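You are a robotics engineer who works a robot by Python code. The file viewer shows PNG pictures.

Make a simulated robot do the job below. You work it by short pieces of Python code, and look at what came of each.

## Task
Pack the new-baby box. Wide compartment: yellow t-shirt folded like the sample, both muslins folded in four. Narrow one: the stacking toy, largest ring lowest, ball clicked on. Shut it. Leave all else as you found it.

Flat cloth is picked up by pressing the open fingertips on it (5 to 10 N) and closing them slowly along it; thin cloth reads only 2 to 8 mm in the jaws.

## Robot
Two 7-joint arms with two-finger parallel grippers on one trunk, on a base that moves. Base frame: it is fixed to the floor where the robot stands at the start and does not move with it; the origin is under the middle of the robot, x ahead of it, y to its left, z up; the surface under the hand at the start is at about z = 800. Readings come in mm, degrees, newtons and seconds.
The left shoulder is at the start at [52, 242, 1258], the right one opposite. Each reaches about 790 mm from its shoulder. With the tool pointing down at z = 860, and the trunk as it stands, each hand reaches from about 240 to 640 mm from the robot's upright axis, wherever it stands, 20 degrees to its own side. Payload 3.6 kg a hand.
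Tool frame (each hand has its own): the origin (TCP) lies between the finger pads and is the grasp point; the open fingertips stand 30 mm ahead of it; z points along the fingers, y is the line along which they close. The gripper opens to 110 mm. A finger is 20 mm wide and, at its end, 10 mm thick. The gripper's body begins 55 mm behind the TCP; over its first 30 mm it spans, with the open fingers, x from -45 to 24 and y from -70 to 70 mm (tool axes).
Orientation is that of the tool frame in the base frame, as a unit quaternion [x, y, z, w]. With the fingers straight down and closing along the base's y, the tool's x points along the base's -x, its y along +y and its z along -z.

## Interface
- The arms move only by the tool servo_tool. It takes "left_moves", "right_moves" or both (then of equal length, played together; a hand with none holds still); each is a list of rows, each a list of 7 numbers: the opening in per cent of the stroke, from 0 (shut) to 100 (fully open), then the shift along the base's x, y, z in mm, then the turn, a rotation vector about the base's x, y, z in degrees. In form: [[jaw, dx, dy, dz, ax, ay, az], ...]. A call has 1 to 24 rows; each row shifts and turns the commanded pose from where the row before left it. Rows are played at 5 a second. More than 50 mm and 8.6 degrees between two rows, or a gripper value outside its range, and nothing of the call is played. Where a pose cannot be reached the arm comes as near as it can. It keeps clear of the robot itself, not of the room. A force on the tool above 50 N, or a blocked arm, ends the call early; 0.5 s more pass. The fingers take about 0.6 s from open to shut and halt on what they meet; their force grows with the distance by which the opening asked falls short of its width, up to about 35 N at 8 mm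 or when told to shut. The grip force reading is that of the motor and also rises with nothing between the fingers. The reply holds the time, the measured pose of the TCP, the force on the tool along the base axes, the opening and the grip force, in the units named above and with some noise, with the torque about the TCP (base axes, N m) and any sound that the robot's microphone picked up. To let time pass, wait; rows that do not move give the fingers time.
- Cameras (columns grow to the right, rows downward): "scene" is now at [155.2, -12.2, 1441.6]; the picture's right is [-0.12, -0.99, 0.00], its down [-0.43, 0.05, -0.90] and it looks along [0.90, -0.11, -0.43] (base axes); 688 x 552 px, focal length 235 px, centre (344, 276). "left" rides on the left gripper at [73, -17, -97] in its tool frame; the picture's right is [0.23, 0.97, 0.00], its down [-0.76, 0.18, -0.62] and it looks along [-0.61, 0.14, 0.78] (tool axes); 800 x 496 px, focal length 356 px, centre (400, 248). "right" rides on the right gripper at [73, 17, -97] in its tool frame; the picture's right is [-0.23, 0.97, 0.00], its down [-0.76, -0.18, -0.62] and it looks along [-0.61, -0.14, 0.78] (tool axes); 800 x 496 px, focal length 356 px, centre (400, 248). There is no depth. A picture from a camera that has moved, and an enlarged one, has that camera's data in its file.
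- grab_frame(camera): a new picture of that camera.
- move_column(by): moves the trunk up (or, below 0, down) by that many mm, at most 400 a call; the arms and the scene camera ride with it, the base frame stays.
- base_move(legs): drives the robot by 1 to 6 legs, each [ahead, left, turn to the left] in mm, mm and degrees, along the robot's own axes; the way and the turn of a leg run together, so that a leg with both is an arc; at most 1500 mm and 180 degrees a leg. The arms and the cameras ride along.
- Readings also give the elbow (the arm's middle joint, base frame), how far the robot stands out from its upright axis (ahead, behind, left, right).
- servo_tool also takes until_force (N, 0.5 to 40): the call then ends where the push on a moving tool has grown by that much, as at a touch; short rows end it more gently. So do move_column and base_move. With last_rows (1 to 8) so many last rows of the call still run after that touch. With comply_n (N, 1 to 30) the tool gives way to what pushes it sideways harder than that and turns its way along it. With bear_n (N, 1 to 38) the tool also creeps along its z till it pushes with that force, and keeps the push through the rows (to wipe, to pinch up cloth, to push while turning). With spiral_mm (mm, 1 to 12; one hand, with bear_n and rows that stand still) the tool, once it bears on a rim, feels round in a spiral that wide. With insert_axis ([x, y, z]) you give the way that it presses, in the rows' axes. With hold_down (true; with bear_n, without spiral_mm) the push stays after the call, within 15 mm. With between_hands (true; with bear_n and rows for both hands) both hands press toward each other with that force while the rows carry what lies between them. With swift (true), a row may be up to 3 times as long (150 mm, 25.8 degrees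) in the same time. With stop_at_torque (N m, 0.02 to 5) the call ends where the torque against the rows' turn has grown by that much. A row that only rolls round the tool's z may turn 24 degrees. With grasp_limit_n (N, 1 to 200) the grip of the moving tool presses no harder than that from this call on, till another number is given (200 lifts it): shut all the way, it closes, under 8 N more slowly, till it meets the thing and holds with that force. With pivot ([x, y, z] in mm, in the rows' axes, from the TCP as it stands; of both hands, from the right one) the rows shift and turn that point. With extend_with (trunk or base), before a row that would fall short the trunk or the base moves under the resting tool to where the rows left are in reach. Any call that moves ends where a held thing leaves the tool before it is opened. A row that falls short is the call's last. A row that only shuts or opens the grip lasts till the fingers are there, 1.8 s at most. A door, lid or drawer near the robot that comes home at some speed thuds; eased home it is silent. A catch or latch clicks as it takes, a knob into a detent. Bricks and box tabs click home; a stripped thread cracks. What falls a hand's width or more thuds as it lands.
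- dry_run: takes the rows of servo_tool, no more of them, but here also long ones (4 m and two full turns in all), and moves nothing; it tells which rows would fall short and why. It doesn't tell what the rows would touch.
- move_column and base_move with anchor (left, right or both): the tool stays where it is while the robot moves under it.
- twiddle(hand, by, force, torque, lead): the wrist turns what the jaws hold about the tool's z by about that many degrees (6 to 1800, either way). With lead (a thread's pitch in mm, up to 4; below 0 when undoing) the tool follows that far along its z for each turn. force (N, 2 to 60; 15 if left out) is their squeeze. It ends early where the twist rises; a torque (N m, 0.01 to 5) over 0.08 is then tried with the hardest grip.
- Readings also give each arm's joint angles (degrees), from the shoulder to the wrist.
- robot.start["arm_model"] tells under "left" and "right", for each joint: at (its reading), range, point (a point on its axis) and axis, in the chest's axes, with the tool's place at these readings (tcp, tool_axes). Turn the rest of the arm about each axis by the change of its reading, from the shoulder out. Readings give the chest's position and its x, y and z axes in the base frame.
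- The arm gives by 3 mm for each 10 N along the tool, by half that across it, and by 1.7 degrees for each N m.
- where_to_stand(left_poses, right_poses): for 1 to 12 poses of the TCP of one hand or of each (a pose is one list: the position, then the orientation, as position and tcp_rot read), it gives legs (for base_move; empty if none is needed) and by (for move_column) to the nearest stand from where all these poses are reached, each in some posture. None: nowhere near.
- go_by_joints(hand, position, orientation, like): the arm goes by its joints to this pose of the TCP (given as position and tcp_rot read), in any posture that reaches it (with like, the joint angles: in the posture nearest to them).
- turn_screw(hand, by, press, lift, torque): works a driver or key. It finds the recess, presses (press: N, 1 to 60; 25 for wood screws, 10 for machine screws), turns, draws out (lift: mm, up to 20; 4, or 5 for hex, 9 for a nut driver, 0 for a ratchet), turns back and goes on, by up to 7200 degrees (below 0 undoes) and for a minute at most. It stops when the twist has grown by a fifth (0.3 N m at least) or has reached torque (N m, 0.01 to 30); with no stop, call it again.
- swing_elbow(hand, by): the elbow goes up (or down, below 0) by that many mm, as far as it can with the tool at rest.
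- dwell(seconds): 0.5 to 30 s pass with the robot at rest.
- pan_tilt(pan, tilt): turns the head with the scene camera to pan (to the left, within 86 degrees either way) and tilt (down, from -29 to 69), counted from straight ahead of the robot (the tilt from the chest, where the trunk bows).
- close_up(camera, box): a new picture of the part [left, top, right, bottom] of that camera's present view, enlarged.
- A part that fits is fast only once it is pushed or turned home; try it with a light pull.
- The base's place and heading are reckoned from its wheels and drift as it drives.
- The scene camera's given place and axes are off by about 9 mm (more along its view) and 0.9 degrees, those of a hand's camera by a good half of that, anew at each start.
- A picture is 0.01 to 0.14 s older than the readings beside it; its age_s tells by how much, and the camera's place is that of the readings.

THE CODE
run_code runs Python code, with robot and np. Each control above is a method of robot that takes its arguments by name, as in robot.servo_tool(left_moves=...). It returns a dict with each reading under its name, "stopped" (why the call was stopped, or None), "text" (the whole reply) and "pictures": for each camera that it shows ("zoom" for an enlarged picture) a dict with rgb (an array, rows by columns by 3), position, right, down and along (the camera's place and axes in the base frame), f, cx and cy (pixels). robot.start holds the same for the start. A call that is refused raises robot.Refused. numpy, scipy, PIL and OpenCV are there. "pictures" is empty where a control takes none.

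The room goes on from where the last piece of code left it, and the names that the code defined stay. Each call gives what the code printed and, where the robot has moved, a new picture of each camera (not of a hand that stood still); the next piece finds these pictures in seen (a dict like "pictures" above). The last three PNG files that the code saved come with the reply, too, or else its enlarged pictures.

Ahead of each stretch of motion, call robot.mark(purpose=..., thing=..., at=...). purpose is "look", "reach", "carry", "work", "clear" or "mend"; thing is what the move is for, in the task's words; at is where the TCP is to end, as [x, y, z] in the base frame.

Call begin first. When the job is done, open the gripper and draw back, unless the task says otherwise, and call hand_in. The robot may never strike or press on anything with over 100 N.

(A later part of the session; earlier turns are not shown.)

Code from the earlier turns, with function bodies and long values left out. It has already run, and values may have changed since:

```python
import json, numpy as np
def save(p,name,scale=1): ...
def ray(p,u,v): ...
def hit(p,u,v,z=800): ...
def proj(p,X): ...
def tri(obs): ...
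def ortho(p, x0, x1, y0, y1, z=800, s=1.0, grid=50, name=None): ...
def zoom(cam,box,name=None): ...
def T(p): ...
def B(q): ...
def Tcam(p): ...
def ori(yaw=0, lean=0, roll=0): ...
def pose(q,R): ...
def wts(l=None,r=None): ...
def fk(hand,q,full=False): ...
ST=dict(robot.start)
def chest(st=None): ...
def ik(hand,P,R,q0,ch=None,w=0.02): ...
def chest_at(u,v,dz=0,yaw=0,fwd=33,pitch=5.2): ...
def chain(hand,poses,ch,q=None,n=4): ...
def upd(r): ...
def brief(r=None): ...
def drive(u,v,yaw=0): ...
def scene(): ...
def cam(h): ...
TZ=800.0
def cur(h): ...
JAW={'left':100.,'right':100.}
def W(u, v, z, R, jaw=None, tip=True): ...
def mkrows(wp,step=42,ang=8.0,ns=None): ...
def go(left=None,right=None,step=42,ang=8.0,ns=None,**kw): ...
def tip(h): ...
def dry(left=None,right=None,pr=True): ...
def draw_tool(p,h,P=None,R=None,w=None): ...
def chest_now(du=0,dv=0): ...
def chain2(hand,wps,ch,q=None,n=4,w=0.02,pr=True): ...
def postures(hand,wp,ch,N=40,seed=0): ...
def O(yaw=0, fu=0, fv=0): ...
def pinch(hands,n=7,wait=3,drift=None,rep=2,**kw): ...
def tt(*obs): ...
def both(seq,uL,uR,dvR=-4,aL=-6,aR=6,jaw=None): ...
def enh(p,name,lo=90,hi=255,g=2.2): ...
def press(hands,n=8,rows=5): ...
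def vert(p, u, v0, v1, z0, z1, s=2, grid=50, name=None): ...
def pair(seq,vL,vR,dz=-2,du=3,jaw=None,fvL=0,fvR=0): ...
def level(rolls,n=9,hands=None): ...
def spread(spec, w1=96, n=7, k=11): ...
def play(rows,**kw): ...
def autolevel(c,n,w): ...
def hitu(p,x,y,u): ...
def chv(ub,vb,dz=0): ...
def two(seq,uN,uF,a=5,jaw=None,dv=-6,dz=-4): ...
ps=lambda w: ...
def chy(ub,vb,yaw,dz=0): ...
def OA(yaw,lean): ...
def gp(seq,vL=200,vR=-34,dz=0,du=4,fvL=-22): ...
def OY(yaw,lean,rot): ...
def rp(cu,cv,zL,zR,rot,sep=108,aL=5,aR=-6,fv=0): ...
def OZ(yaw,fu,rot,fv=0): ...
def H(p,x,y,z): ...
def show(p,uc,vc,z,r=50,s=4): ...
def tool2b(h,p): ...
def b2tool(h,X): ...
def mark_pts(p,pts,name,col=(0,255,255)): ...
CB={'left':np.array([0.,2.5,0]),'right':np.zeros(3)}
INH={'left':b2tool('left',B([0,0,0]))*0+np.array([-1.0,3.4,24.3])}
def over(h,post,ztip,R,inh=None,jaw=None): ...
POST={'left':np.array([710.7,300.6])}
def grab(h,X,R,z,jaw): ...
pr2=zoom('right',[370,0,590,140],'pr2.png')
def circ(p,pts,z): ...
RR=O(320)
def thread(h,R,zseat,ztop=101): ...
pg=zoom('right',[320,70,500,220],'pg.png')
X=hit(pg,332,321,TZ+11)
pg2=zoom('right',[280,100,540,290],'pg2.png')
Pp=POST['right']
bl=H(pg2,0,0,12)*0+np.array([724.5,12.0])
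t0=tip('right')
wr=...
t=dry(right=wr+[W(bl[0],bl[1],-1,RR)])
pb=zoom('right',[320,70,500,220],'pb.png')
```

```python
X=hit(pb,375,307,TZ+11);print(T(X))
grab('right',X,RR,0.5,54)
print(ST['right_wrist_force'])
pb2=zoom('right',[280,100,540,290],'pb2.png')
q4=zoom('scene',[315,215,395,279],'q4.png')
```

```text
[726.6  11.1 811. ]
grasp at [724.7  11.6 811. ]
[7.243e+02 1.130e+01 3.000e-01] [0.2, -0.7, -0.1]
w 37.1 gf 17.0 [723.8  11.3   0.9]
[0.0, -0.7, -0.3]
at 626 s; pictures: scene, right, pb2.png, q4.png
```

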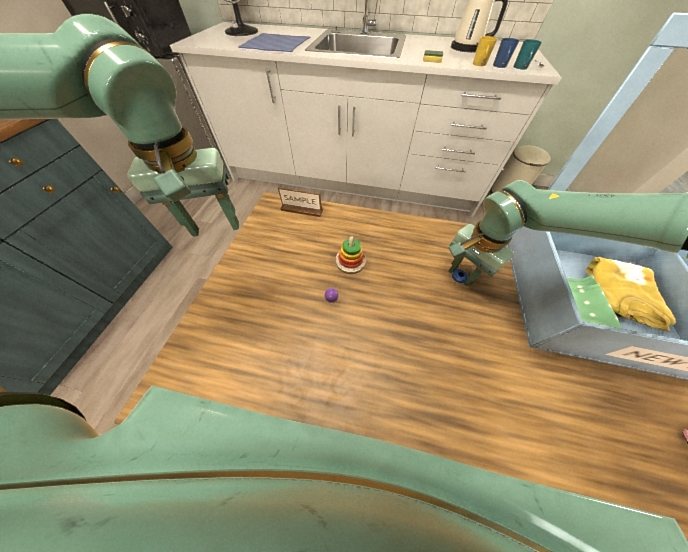

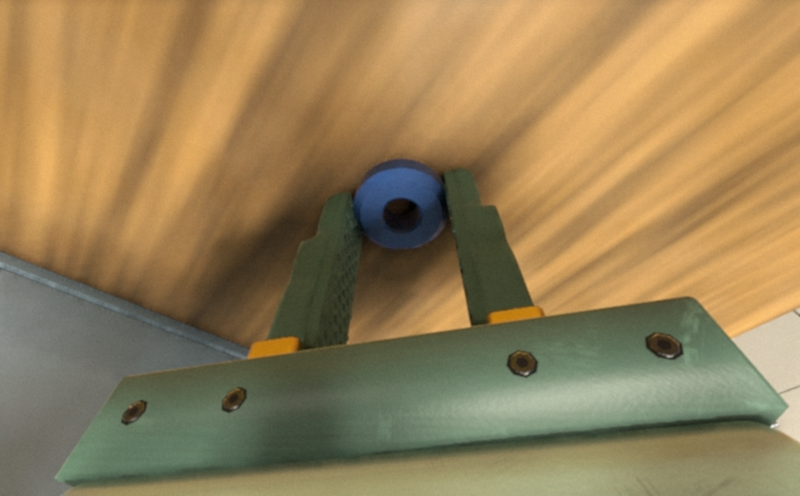

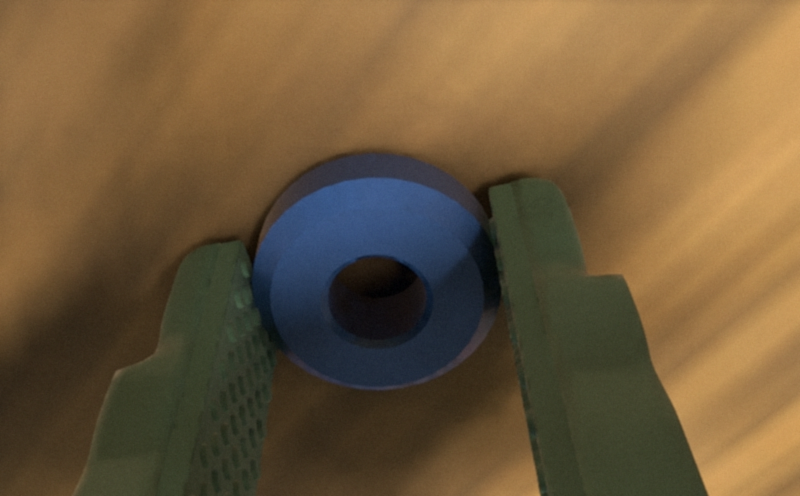

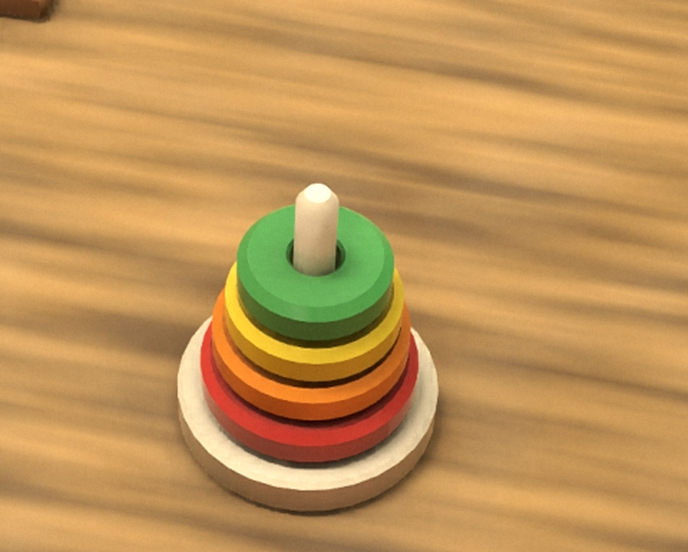

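```python
robot.mark(purpose='carry',thing='blue ring onto the post',at=B([717,293,TZ+101]).round().tolist())
Pp=POST['right']
go(right=[W(724,18,40,RR),W(720,150,110,RR),over('right',Pp+[1,-24],113,RR),over('right',Pp,101,RR)],step=[30,42,42,12])
print(tip('right'))
r=go(right=[over('right',Pp,97,RR),over('right',Pp,72,RR)],step=[6,5],until_force=3)
print(tip('right'),ST['right_wrist_force'],r['stopped'])
q3=zoom('scene',[315,215,395,279],'q3.png')
qb=zoom('scene',[305,274,360,318],'qb.png')
```

```text
[717.7 294.7 100.8]
[716.6 293.6  72.4] [-0.1, -0.3, -0.1] None
at 631 s; pictures: scene, right, q3.png, qb.png
```

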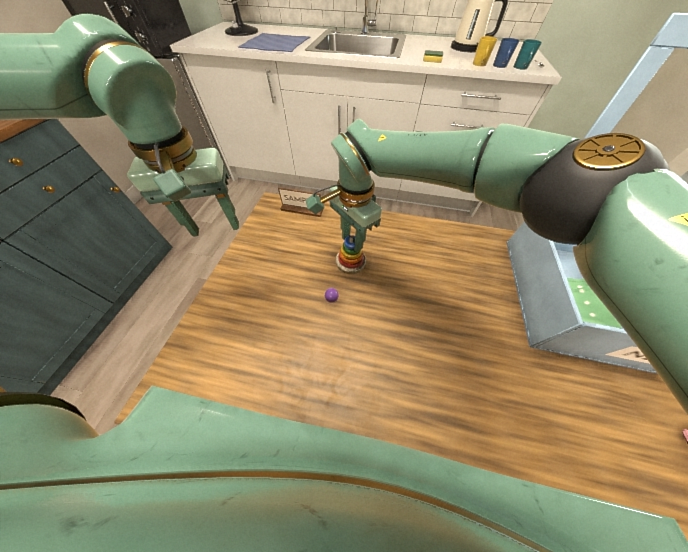

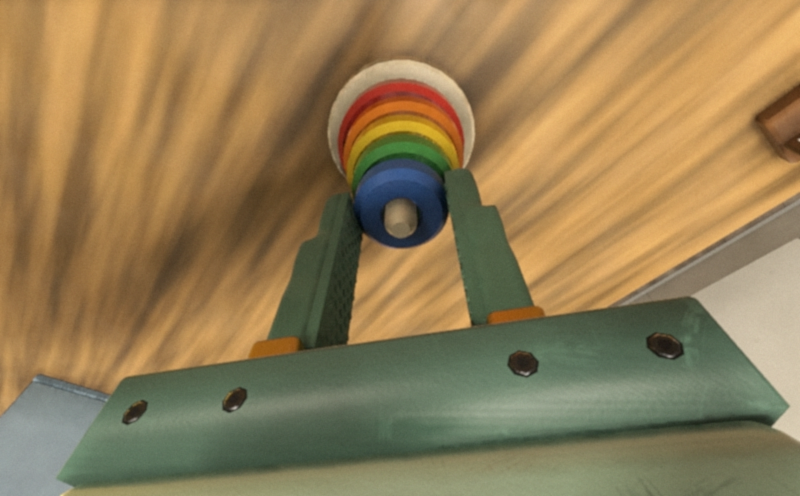

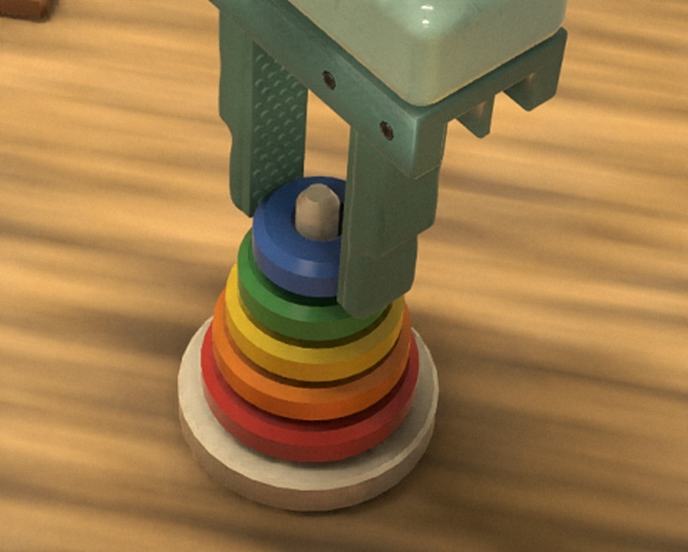

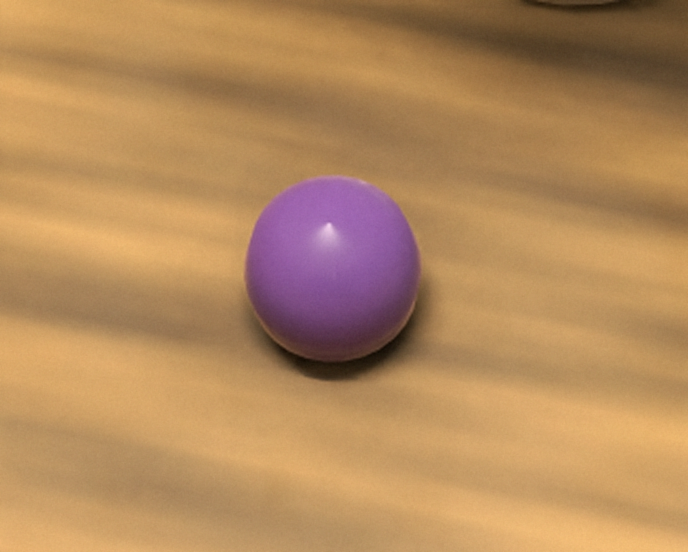

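```python
t0=tip('right');JAW['right']=ST['right_gripper_width']/1.1
bb=H(qb,333,268,14)+[6.7,-2];print(bb)
robot.mark(purpose='reach',thing='ball',at=B([bb[0],bb[1],TZ+31]).round().tolist())
wr=[W(t0[0],t0[1],t0[2],RR,54),W(t0[0],t0[1],t0[2]+8,RR,54),W(t0[0]-2,t0[1],104,RR,54),W(665,303,110,RR,54),W(bb[0]+12,bb[1]-2,88,RR,54),W(bb[0],bb[1],56,RR,54)]
t=dry(right=wr+[W(bb[0],bb[1],0,RR)])
if 'short' not in t: go(right=wr,ns=[2,1,0,0,0,0])
brief()
pba=zoom('right',[320,70,500,220],'pba.png'); prf=cam('right')
q4=zoom('scene',[315,215,395,279],'q4.png')
```

```text
[603.8 317.2]
every row is in reach
left T [ 591.1  530.2 1020.3] z [ 0.   -0.01 -1.  ] x [-0.9  -0.43  0.  ] w 59.7 gf 0.0 F [-0.4, 0.1, -0.5] q [ 138   65 -125  121 -107   99 -135]
right T [603.8 317.1 886. ] z [-0.01  0.   -1.  ] x [-0.77  0.64  0.01] w 54.2 gf 0.0 F [0.4, -0.1, 0.0] q [ 105   -8 -112   81 -104   81  -76]
t 632.7 stopped: None base [174.5 221.3] 12.9 chest [ 236.8  218.4 1164.1] pitch 9.7
at 633 s; pictures: scene, right, pba.png, q4.png
```

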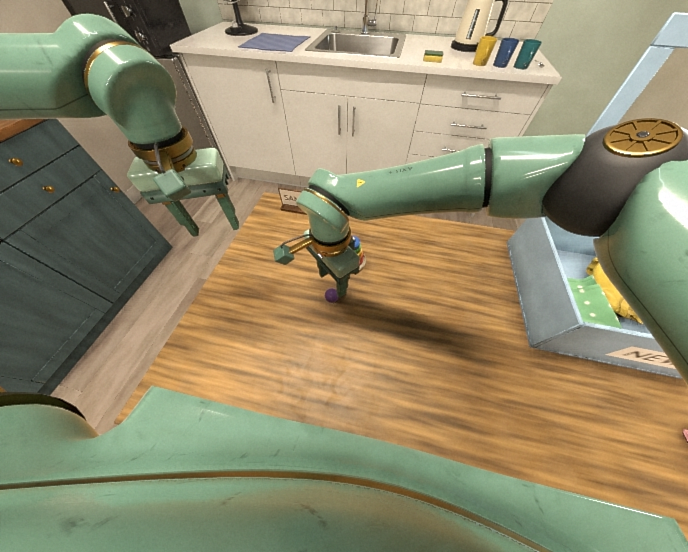

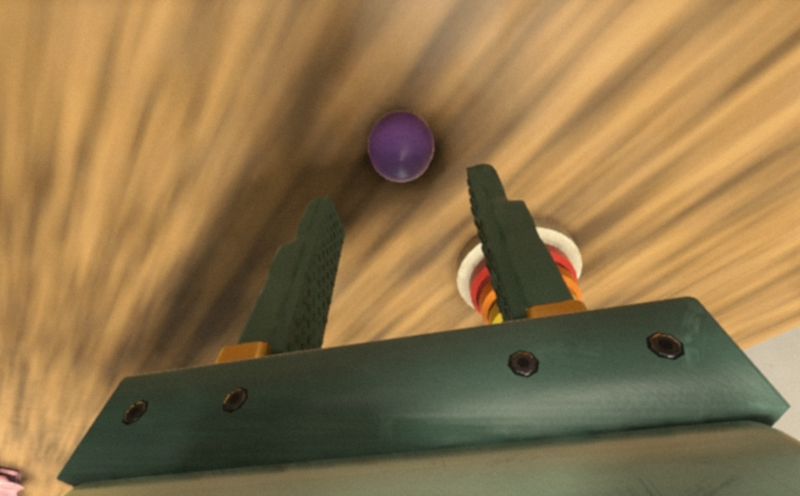

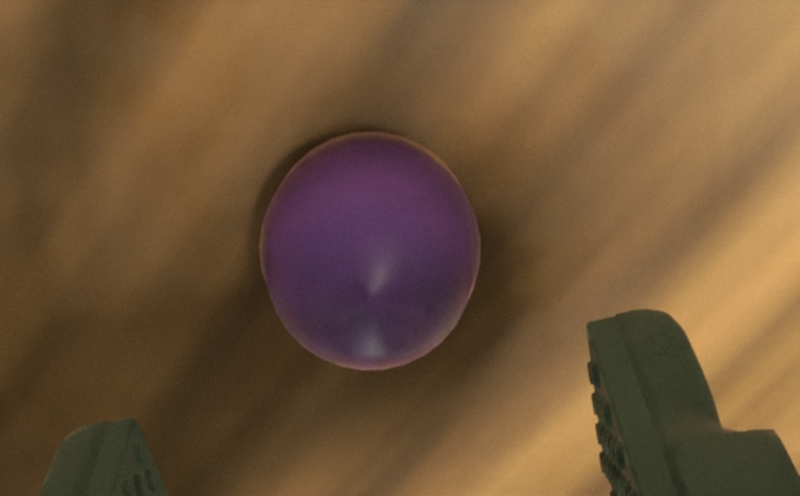

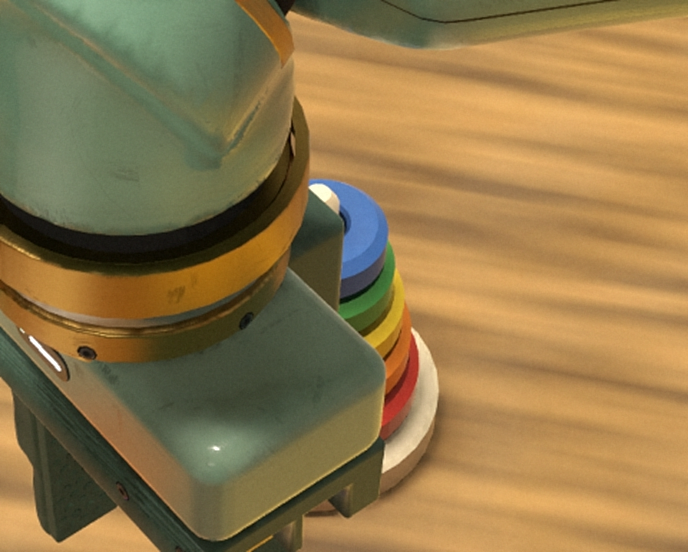

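```python
for zz in (8,11,14): print('c',zz,H(pba,370.5,250.5,zz))
for zz in (22,26,30): print('apex',zz,H(pba,373,299,zz))
d=np.linalg.norm(hit(pba,370.5,250.5,TZ+11)-np.array(pba['position']));a=ray(pba,260,250)[1];b=ray(pba,481,250)[1]
a/=np.linalg.norm(a);b/=np.linalg.norm(b);print('dia',2*d*np.sin(np.arccos(a@b)/2))
for zz in (10,14,17): print('scene c',zz,H(qb,333,268,zz))
for zz in (26,29,32): print('scene apex',zz,H(qb,329,224,zz))
```

```text
c 8 [602.2 319.3]
c 11 [601.5 320.2]
c 14 [600.7 321.2]
apex 22 [603.5 318.2]
apex 26 [602.4 319.6]
apex 30 [601.3 321.1]
dia 33.51759760979524
scene c 10 [599.2 319.9]
scene c 14 [597.1 319.2]
scene c 17 [595.5 318.7]
scene apex 26 [599.5 320.1]
scene apex 29 [597.8 319.5]
scene apex 32 [596.2 319. ]
at 633 s; pictures: none, as the robot has not moved
```

```python
X=hit(pba,370.5,250.5,TZ+11.5)
c=T(X-RR.apply(CB['right']));print(c)
go(right=[W(c[0],c[1],24,RR,50),W(c[0],c[1],1.0,RR,46)],step=[30,12])
print(tip('right'),ST['right_wrist_force'])
play({'right':[[0,0,0,0,0,0,0]]},grasp_limit_n=34)
brief()
pbb=zoom('right',[280,100,540,290],'pbb.png')
q4=zoom('scene',[300,215,400,315],'q4.png')
```

```text
[599.5 321.  811.5]
[600.2 320.6   0.8] [0.0, -0.7, -0.5]
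left T [ 590.6  530.1 1020.4] z [ 0.   -0.01 -1.  ] x [-0.9  -0.43  0.  ] w 59.7 gf 0.1 F [-0.1, 0.1, -0.2] q [ 138   65 -125  121 -107   99 -135]
right T [600.2 321.  831. ] z [ 0.   -0.01 -1.  ] x [-0.77  0.64 -0.01] w 32.0 gf 35.4 F [0.2, -1.5, 1.5] q [  98  -11 -116   77 -107   77  -75]
t 634.9 stopped: None base [174.5 221.3] 12.9 chest [ 236.3  218.2 1164.2] pitch 9.7
at 635 s; pictures: scene, right, pbb.png, q4.png
```

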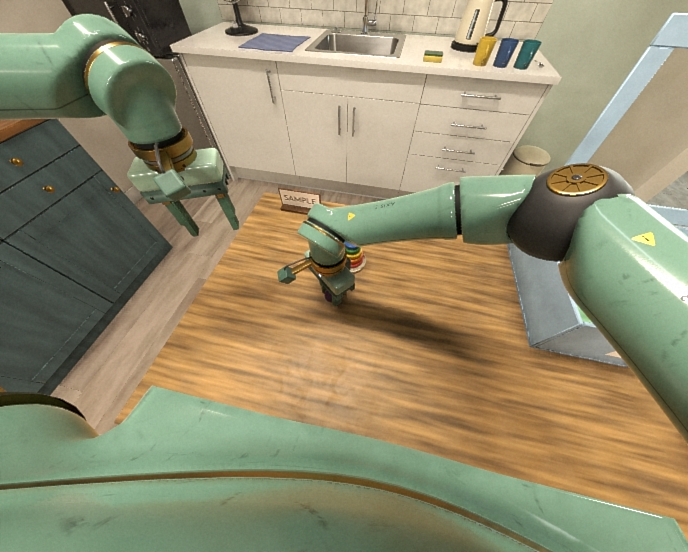

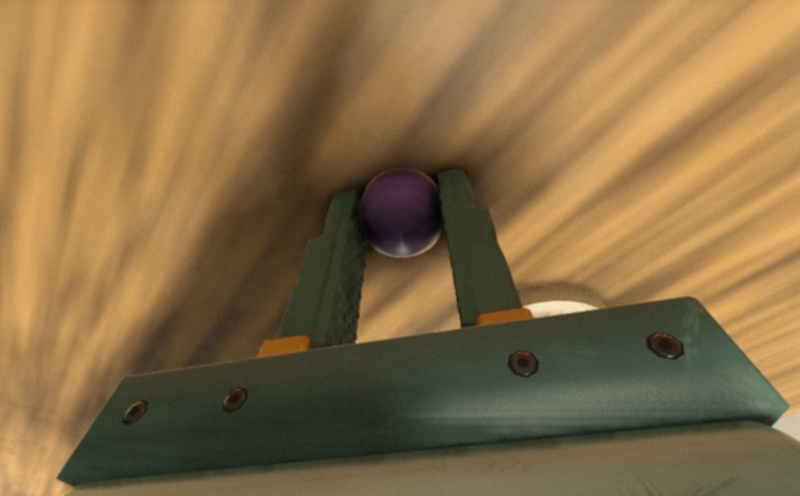

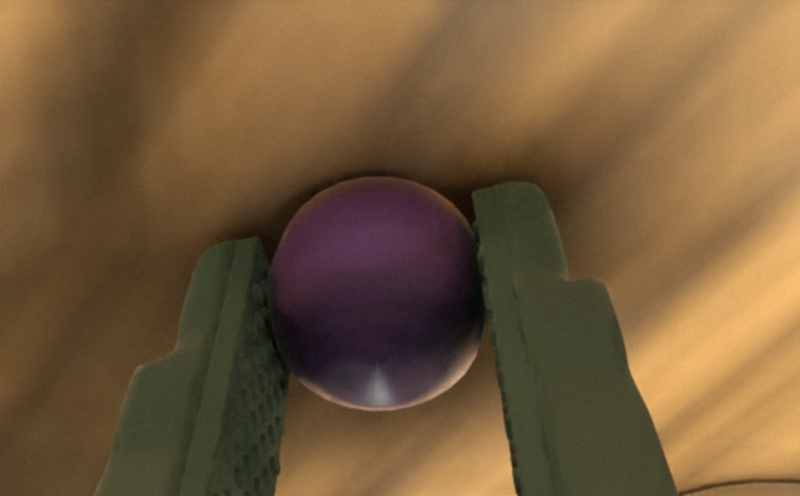

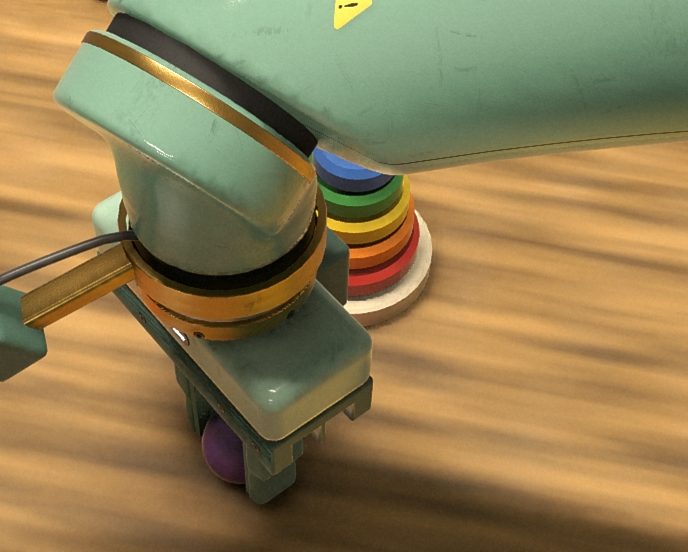

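```python
INH['right']=b2tool('right',hit(pbb,378,293.5,TZ+11.5));print(INH['right'])
robot.mark(purpose='carry',thing='ball onto the post',at=B([717,293,TZ+128]).round().tolist())
Pp=POST['right']
go(right=[W(602,320,45,RR),W(640,311,115,RR),over('right',Pp+[-25,6],138,RR),over('right',Pp,136,RR)],step=[30,42,42,14])
print(tip('right'),T(tool2b('right',INH['right'])))
pt=zoom('right',[320,20,500,260],'pt.png')
q4=zoom('scene',[315,195,395,275],'q4.png')
```

```text
[-0.4519161   0.22650213 19.50178184]
[717.7 292.7 135.8] [718.2 292.5 946.3]
at 637 s; pictures: scene, right, pt.png, q4.png
```

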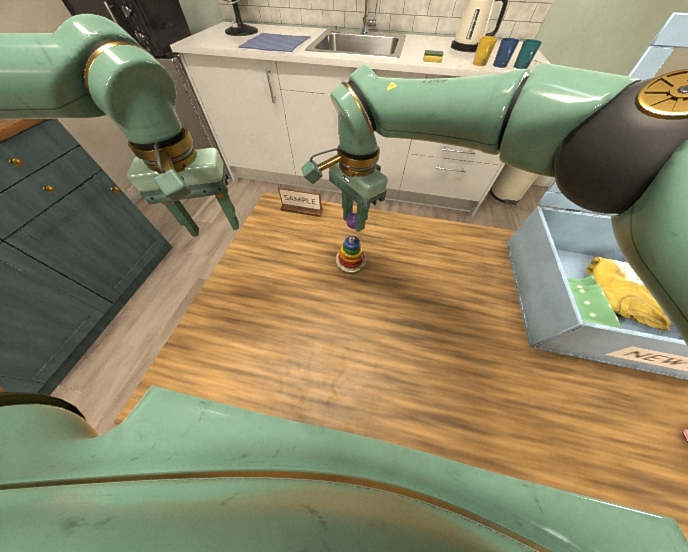

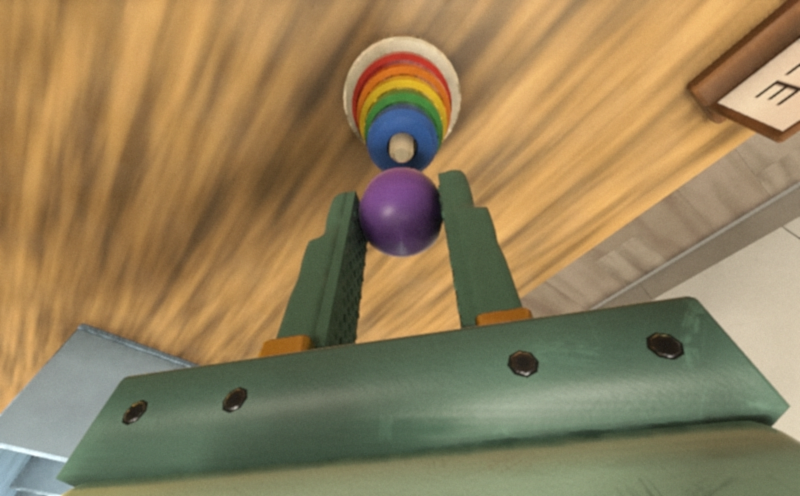

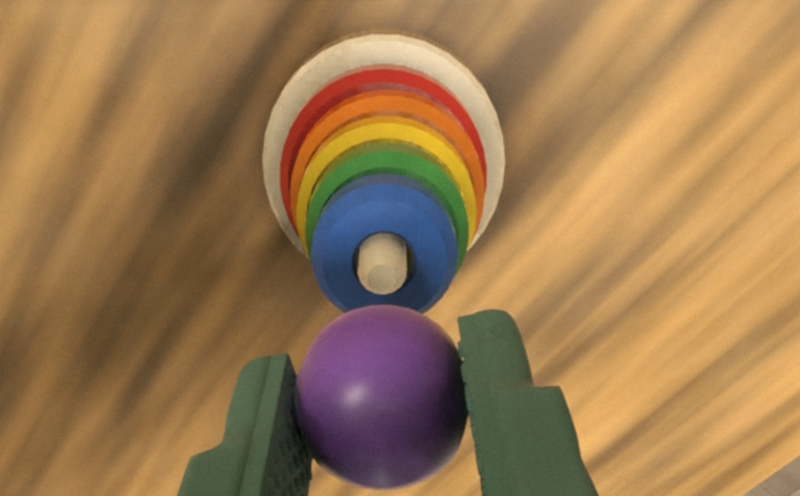

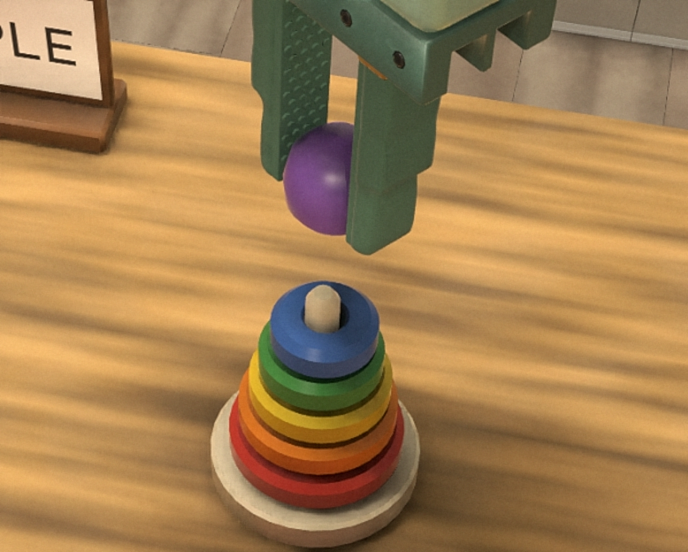

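```python
for zz in (90,92,94,96): print(zz,H(pt,382,277,zz))
print(tt((pt,382,277),(pr2,465,434)))
pts=[(263,160),(275,100),(320,50),(385,33),(450,55),(492,100),(505,160),(495,210),(280,225)]
for zz in (8,10,12): print(zz,circ(pt,pts,zz))
print('scene ball',H(q4,337,178,148),H(q4,337,178,150),'post',H(q4,323,291,95))
```

```text
90 [718.8 292.2]
92 [718.3 292.9]
94 [717.8 293.6]
96 [717.2 294.3]
(array([718.3, 293. ,  92.4]), [array([0.2, 0.3]), array([-0.1, -0.7])])
8 (array([718.8, 293.5]), np.float64(80.9), np.float64(0.5))
10 (array([718.4, 294. ]), np.float64(80.2), np.float64(0.5))
12 (array([718. , 294.5]), np.float64(79.6), np.float64(0.4))
scene ball [710.4 292.2] [708.2 291.9] post [712.7 295.5]
at 637 s; pictures: none, as the robot has not moved
```

```python
q5=zoom('scene',[332,208,376,252],'q5.png')
pc=zoom('right',[340,150,464,270],'pc.png')
print(q5['f'],pc['f'])
print(tt((pba,370.5,250.5),(pbb,378,293.5)))
```

```text
2943.0 1472.8
(array([601.9, 319.4,   8.6]), [array([-0.9,  0. ]), array([1., 0.])])
at 637 s; pictures: q5.png, pc.png
```

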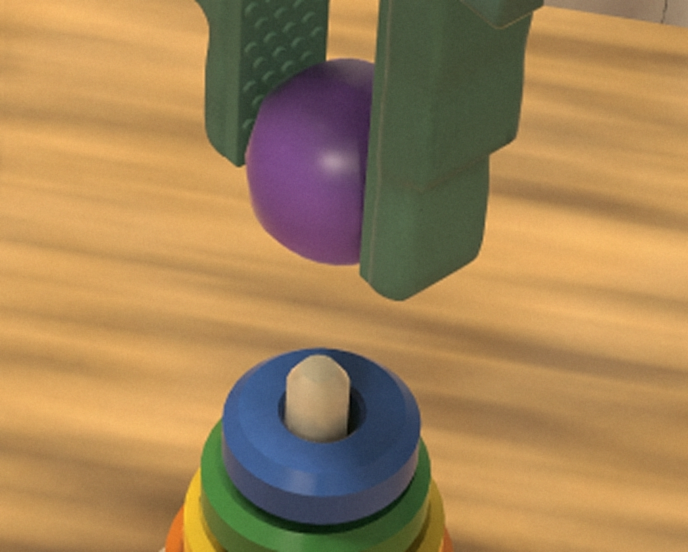

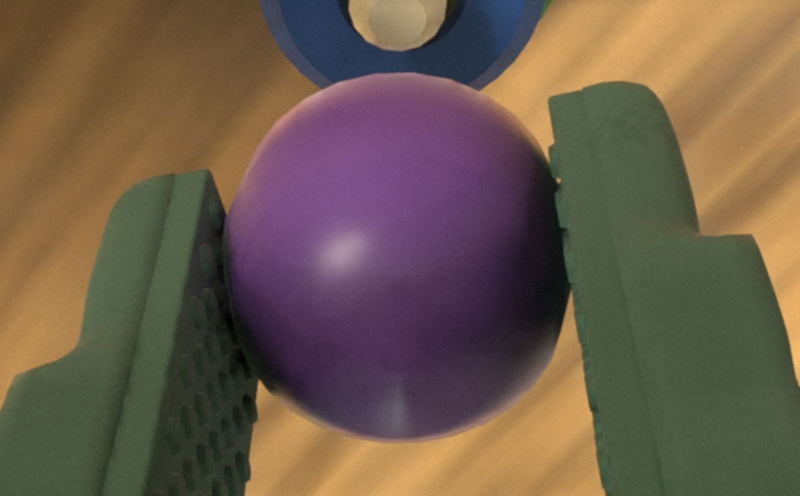

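```python
INH['right']=np.array([-2.4,0.1,21.5]);Pp=np.array([718.3,293.2]);POST['right']=Pp
robot.mark(purpose='work',thing='ball: press onto the post until it clicks',at=B([716,295,TZ+116]).round().tolist())
go(right=[over('right',Pp,110,RR),over('right',Pp,102,RR)],step=[20,8])
print(tip('right'),T(tool2b('right',INH['right'])),ST['right_wrist_force'])
r=go(right=[over('right',Pp,84,RR)],step=2.5,until_force=5)
print(tip('right'),ST['right_wrist_force'],r['stopped'])
q5=zoom('scene',[328,215,376,263],'q5.png')
pc=zoom('right',[320,90,484,270],'pc.png')
```

```text
[716.5 295.3 101.5] [718.4 293.9 910. ] [0.1, -0.5, -0.5]
>> stopped in row 8 (right hand): the force on the tool changed by as much as was asked; the commanded pose now lies on the row's line, as far along as the tool got
[716.2 294.5  87.8] [-0.3, -0.8, 1.7] stopped in row 8 (right hand): the force on the tool changed by as much as was asked; the commanded pose now lies on the row's line, as far along as the tool got
at 640 s; pictures: scene, right, q5.png, pc.png
```

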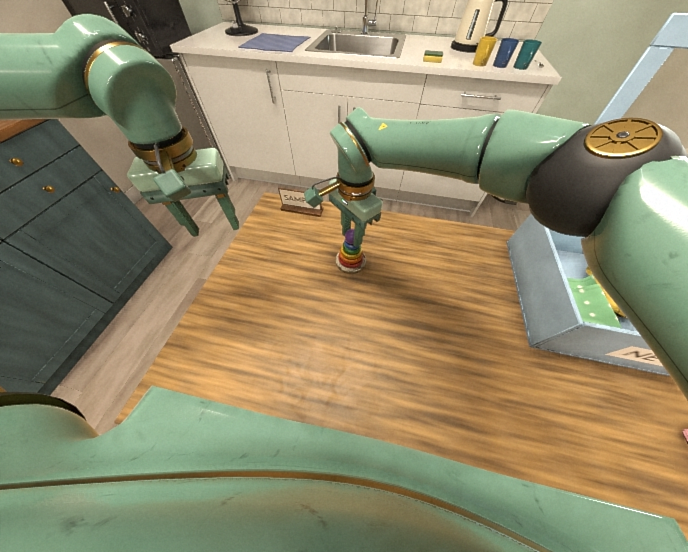

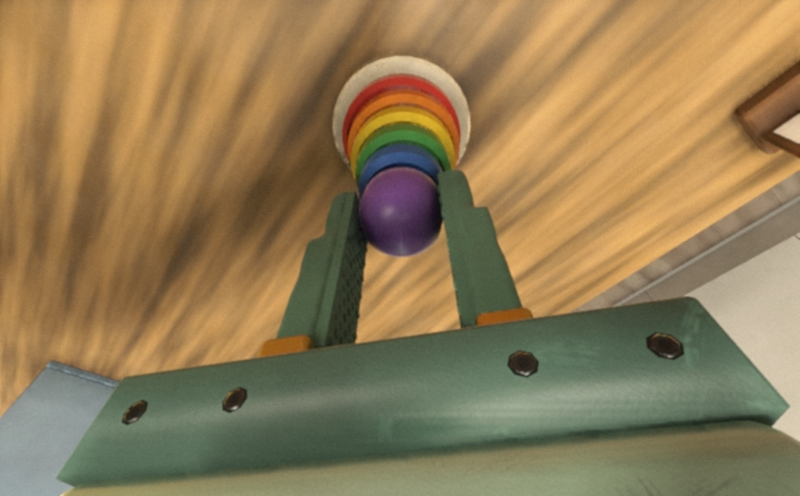

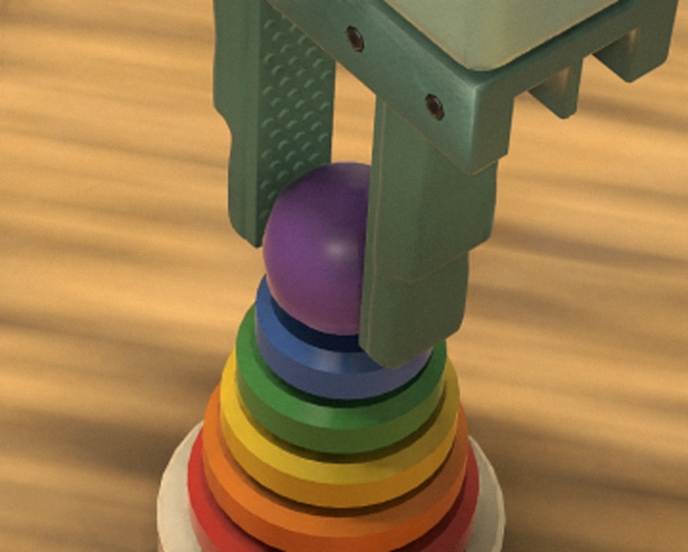

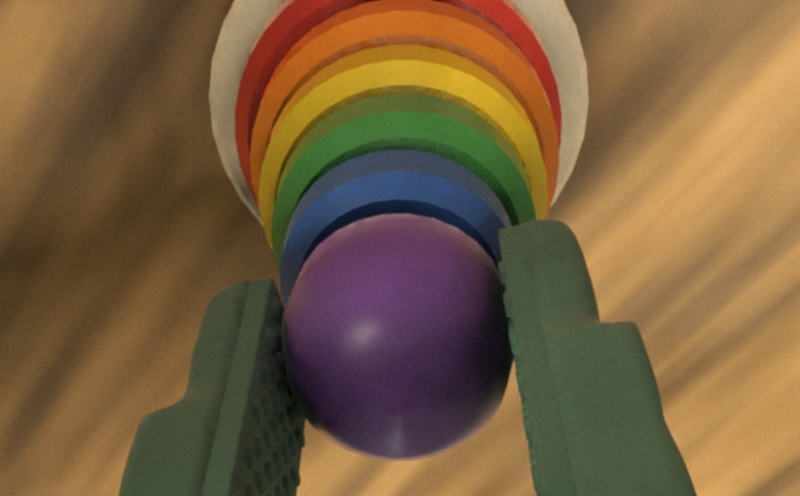

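```python
r=play({'right':[[0,0,0,-2,0,0,0]]*7},until_force=30)
print(tip('right'),ST['right_wrist_force'],r['stopped'],ST['right_gripper_width'])
print(r['text'])
q5=zoom('scene',[328,215,376,263],'q5.png')
pc=zoom('right',[320,90,484,270],'pc.png')
```

```text
>> heard: snap
[715.9 294.4  86.4] [-1.6, -1.3, 27.2] None 32.0
time: 641.6
left_position: [453.4, 649.6, 1020.8]
left_tcp_rot: [-0.329, 0.944, -0.003, 0.001]
left_wrist_force: [-0.2, 0.2, -0.6]
left_ft_torque: [-0.04, -0.07, 0.02]
left_gripper_width: 59.7
left_finger_force: 0.0
left_joint angles: [137.4, 65.4, -124.9, 121.3, -107.4, 99.0, -134.6]
left_elbow: [209.0, 802.0, 1240.9]
right_position: [630.4, 448.9, 916.4]
right_tcp_rot: [0.232, 0.973, 0.003, 0.002]
right_wrist_force: [-1.6, -1.3, 27.2]
right_ft_torque: [0.11, 0.07, 0.05]
right_gripper_width: 32.0
right_finger_force: 34.6
right_joint angles: [104.7, -11.1, -113.2, 53.6, -96.8, 87.5, -104.7]
right_elbow: [528.1, 187.0, 1175.8]
right joints allow a turn about the tool's z of: [280.0, -60.0]
trunk travel left (down, up): [-277.0, 486.0]
robot x, y, heading: [119.8, 255.1, 12.9]
stands out: [600.0, 300.0, 590.0, 300.0]
chest position: [178.4, 265.3, 1164.4]
chest axes: [[0.9604, 0.2235, -0.1665], [-0.2267, 0.974, 0.0001], [0.1622, 0.0377, 0.986]]
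head pan, tilt: [12.1, 56.1]
heard: snap
at 642 s; pictures: scene, q5.png, pc.png
```

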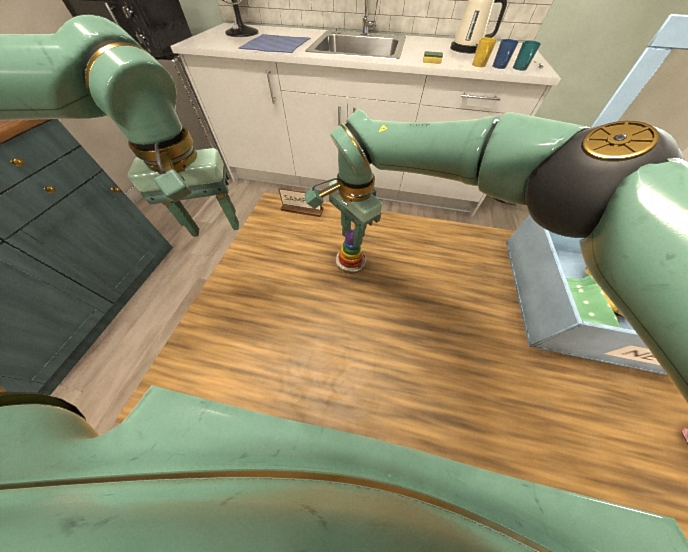

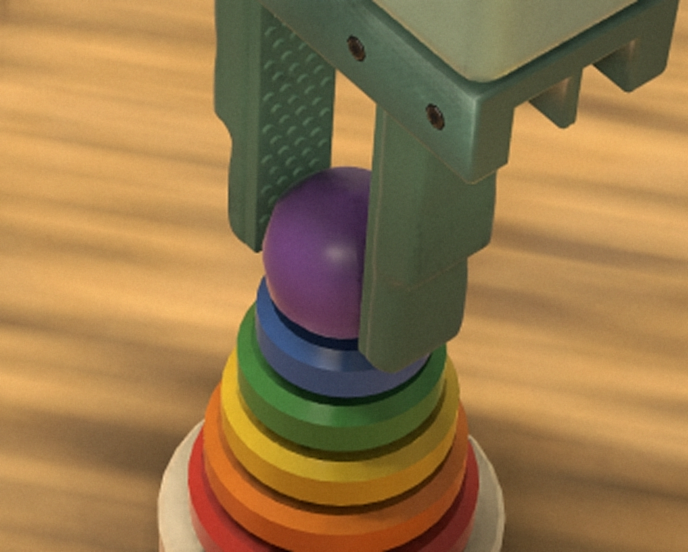

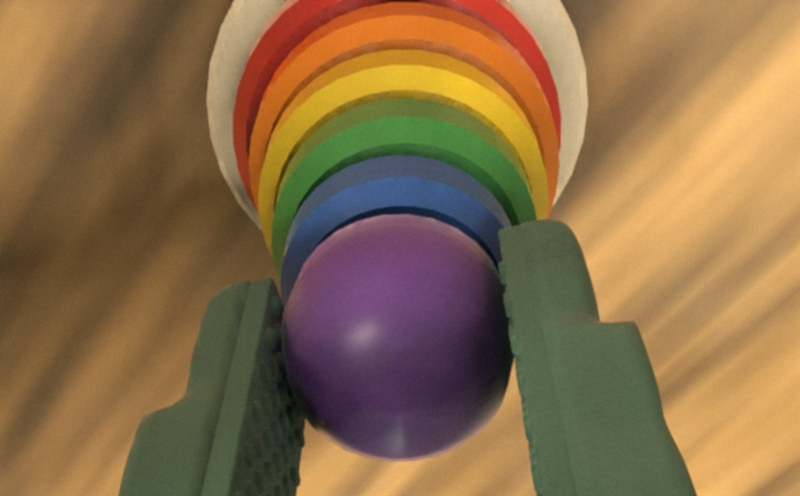

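```python
robot.mark(purpose='work',thing='ball: light pull to check that it holds',at=B([716,295,TZ+124]).round().tolist())
r=play({'right':[[0,0,0,5,0,0,0]]*2+[[0,0,0,3,0,0,0]]*4+[[0,0,0,0,0,0,0]]*2})
print(tip('right'),ST['right_wrist_force'],ST.get('right_mean force'),r['stopped'],ST['right_gripper_width'])
q5=zoom('scene',[315,215,395,279],'q5.png')
pc=zoom('right',[320,50,484,270],'pc.png')
```

```text
[716.9 294.4  95.4] [0.2, -0.7, -2.0] [0.21, -0.58, -1.82] None 32.0
at 643 s; pictures: scene, right, q5.png, pc.png
```

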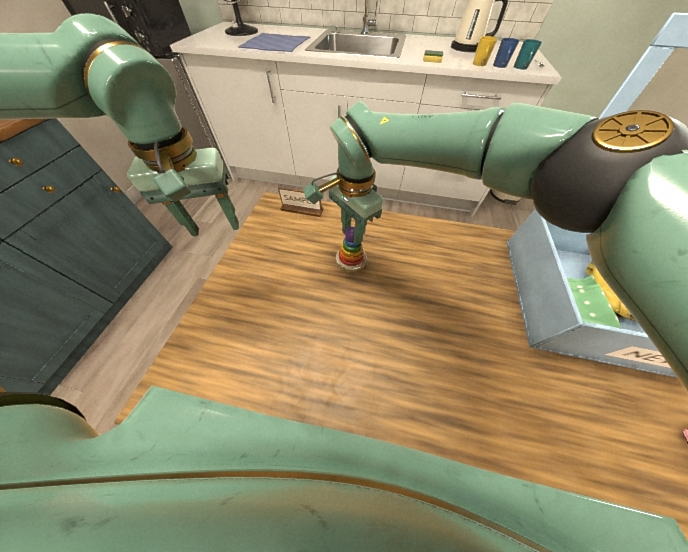

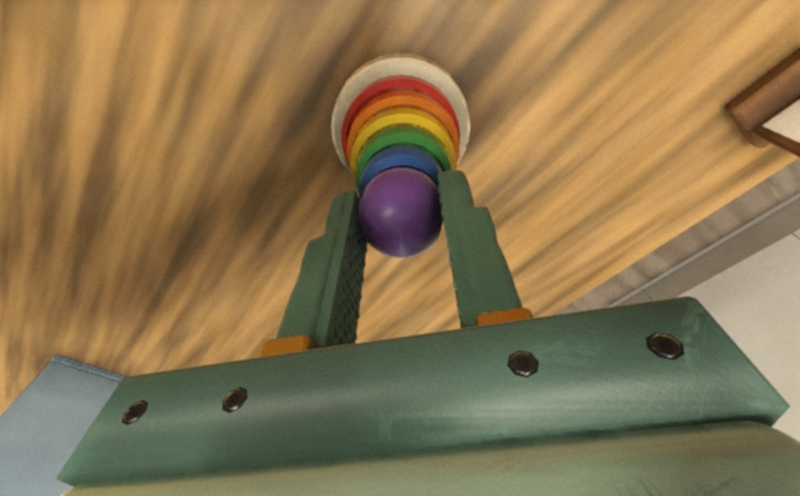

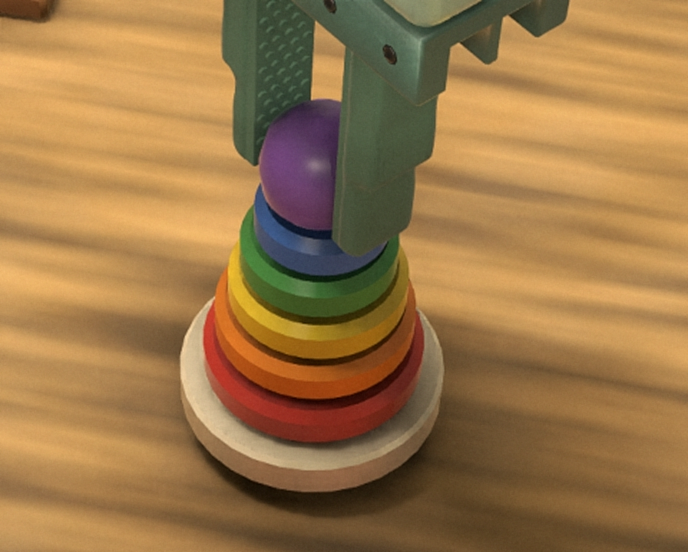

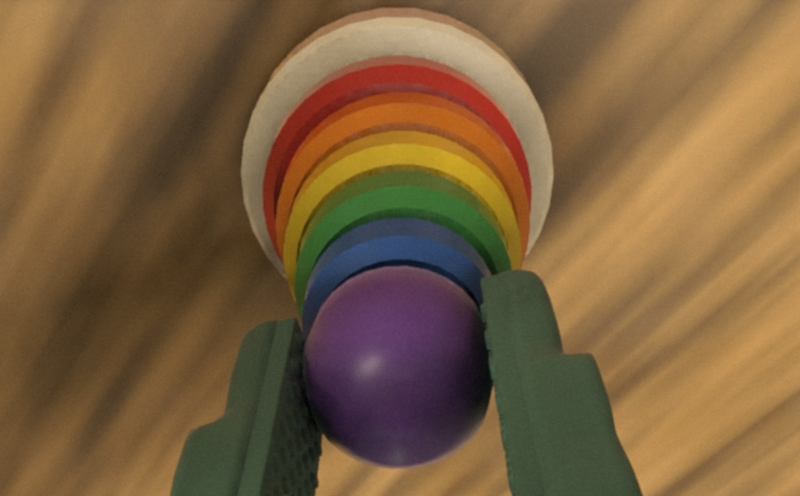

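```python
robot.mark(purpose='carry',thing='stacking toy into the narrow compartment',at=B([720,-520,TZ+123]).round().tolist())
wr=[W(714,286,135,RR),W(700,190,215,O(312)),W(692,60,248,O(300)),W(690,-60,250,O(290))]
t=dry(right=wr)
chain2('right',wr+[W(724,-120,230,O(290)),W(724,-120,95,O(290))],chest())
if 'short' not in t:
    go(right=wr,step=[20,35,40,32])
    print(tip('right'),ST['right_wrist_force'])
    drive(170,-180,0)
brief()
```

```text
every row is in reach
right [714. 286. 965.] [ 111   -8 -111   58  -95   92 -105] err 0 0 elbow [ 557.   49. 1210.]
right [ 700.  190. 1045.] [ 122   10 -110   80  -94   96  -98] err 0 0 elbow [ 547.  -53. 1273.]
right [ 692.   60. 1078.] [ 130   31 -114   93  -95   99  -96] err 0 0 elbow [ 505. -160. 1293.]
right [ 690.  -60. 1080.] [ 135   46 -120   95  -99  102 -100] err 0 0 elbow [ 456. -230. 1284.]
right [ 724. -120. 1060.] [ 132   47 -124   84  -99  101 -112] err 0 0 elbow [ 459. -236. 1269.]
right [ 724. -120.  925.] [ 115   48 -123   86 -101   83 -102] err 0 0 elbow [ 477. -240. 1207.]
[689.3 -60.9 250.3] [0.2, -0.5, -1.4]
left T [ 587.3  119.3 1019.9] z [ 0.   -0.01 -1.  ] x [-0.9  -0.43  0.  ] w 59.7 gf 0.0 F [0.0, 0.0, -0.6] q [ 138   65 -125  121 -107   99 -135]
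right T [ 684.7 -470.8 1079.9] z [ 0. -0. -1.] x [-0.34  0.94 -0.  ] w 32.0 gf 35.3 F [0.4, -0.6, -1.5] q [ 135   46 -120   95  -99  103 -100]
t 649.7 stopped: None base [ 167.9 -191.2] 13.0 chest [ 232.6 -191.7 1164.1] pitch 9.8
at 650 s; pictures: scene, right, left
```

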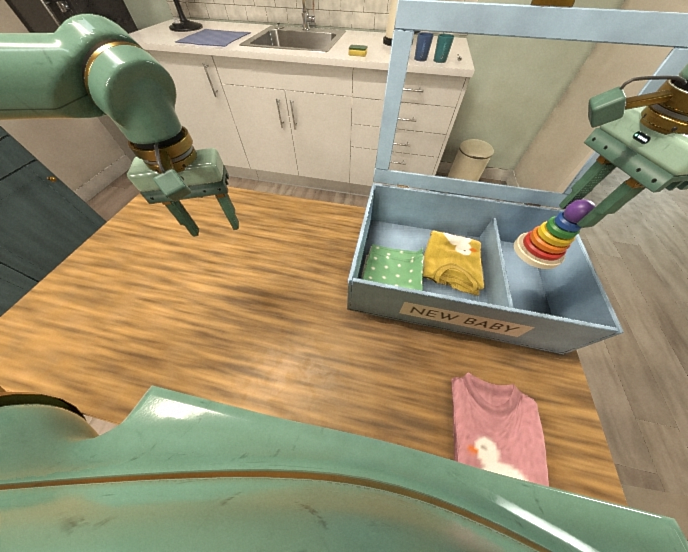

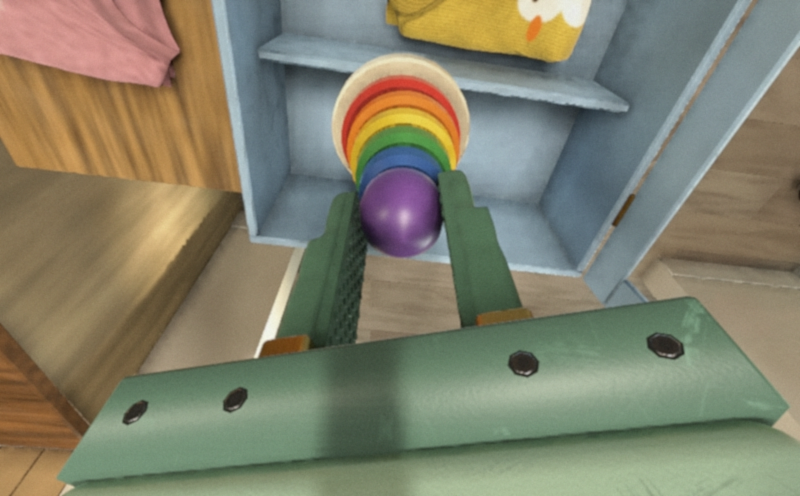

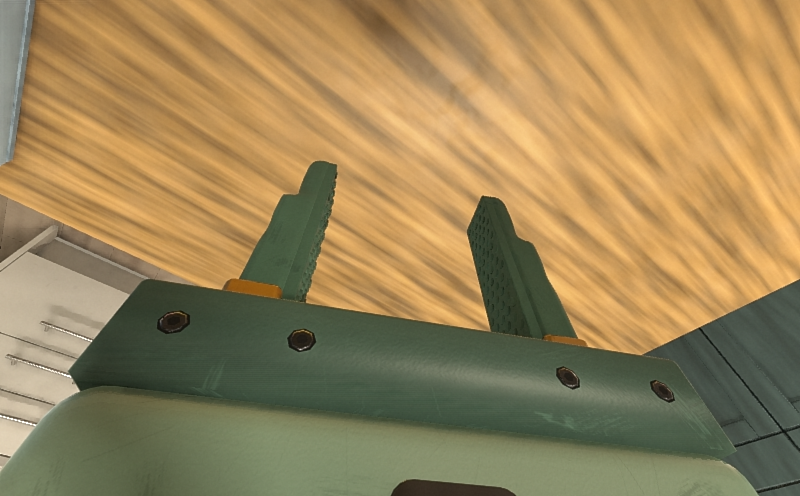

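```python
rb=cam('right');sb=scene()
zb1=zoom('right',[200,0,680,298],'zb1.png')
zb2=zoom('scene',[340,160,640,400],'zb2.png')
print('floor corners',H(rb,290,174,3),H(rb,540,205,3),'div foot',H(rb,285,65,3),H(rb,580,108,3))
print('rim corners',H(rb,250,240,120),H(rb,582,276,120))
print('div top',[(z,H(rb,260,53,z),H(rb,628,108,z)) for z in (85,92)])
```

```text
floor corners [ 572.5 -600.7] [ 874.1 -607.7] div foot [ 576.3 -485.4] [ 872.9 -491. ]
rim corners [ 563.7 -608. ] [ 882.7 -616.2]
div top [(85, array([ 580.5, -460.2]), array([ 867.8, -466. ])), (92, array([ 582.8, -458.7]), array([ 863.2, -464.3]))]
at 650 s; pictures: zb1.png, zb2.png
```

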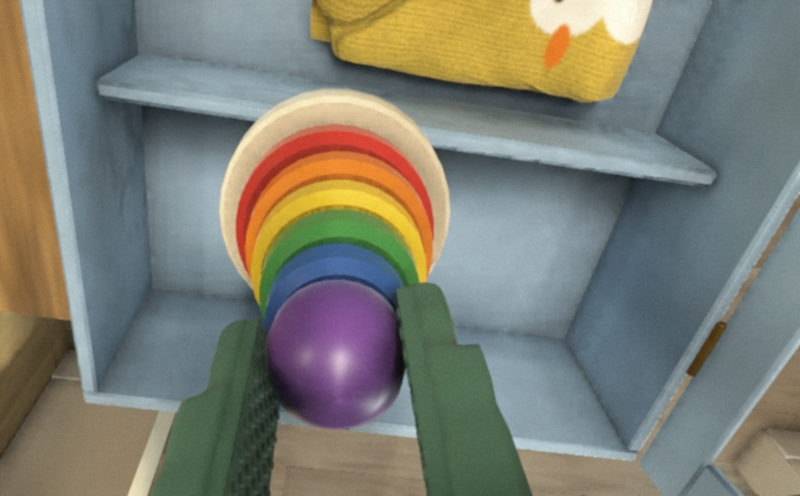

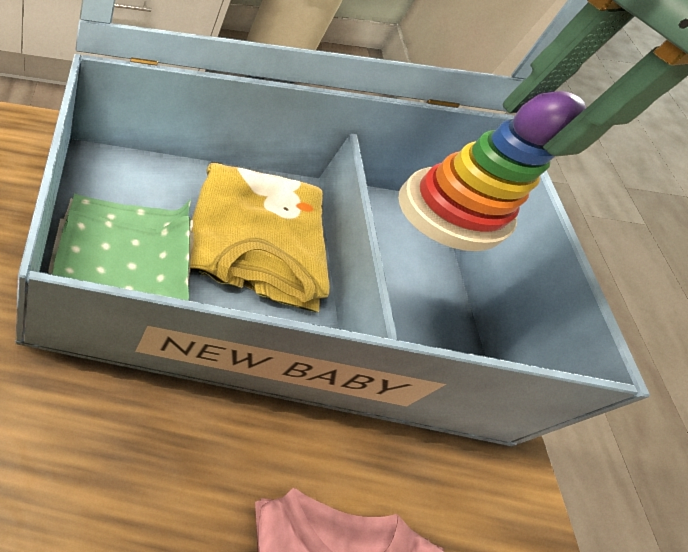

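```python
R2=O(290);Pc=np.array([716.,-534.])
wr=[over('right',Pc+[-4,8],236,R2),over('right',Pc,205,R2),over('right',Pc,106,R2)]
t=dry(right=wr+[over('right',Pc,86,R2)])
if 'short' not in t:
    r=go(right=wr,step=[30,25,25])
    print(tip('right'),ST['right_wrist_force'])
    r=go(right=[over('right',Pc,86,R2)],step=3,until_force=3)
brief()
zb2=zoom('scene',[440,160,640,320],'zb2.png')
```

```text
every row is in reach
[ 715.4 -532.7  105.6] [0.2, -0.5, -1.4]
>> stopped in row 6 (right hand): the force on the tool changed by as much as was asked; the commanded pose now lies on the row's line, as far along as the tool got
left T [ 586.7  118.9 1020.2] z [ 0.   -0.01 -1.  ] x [-0.9  -0.43  0.  ] w 59.7 gf 0.1 F [-0.3, 0.4, -0.5] q [ 138   65 -125  121 -107   99 -135]
right T [ 714.7 -531.4  923.9] z [-0. -0. -1.] x [-0.34  0.94 -0.  ] w 32.0 gf 35.3 F [-0.5, -0.4, -0.6] q [ 115   50 -121   87 -103   84 -102]
t 653.9 stopped: stopped in row 6 (right hand): the force on the tool changed by as much as was asked; the commanded pose now lies on the row's line, as far along as the tool got base [ 167.9 -191.2] 13.0 chest [ 232.3 -192.5 1164.2] pitch 9.7
at 654 s; pictures: scene, right, zb2.png
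```

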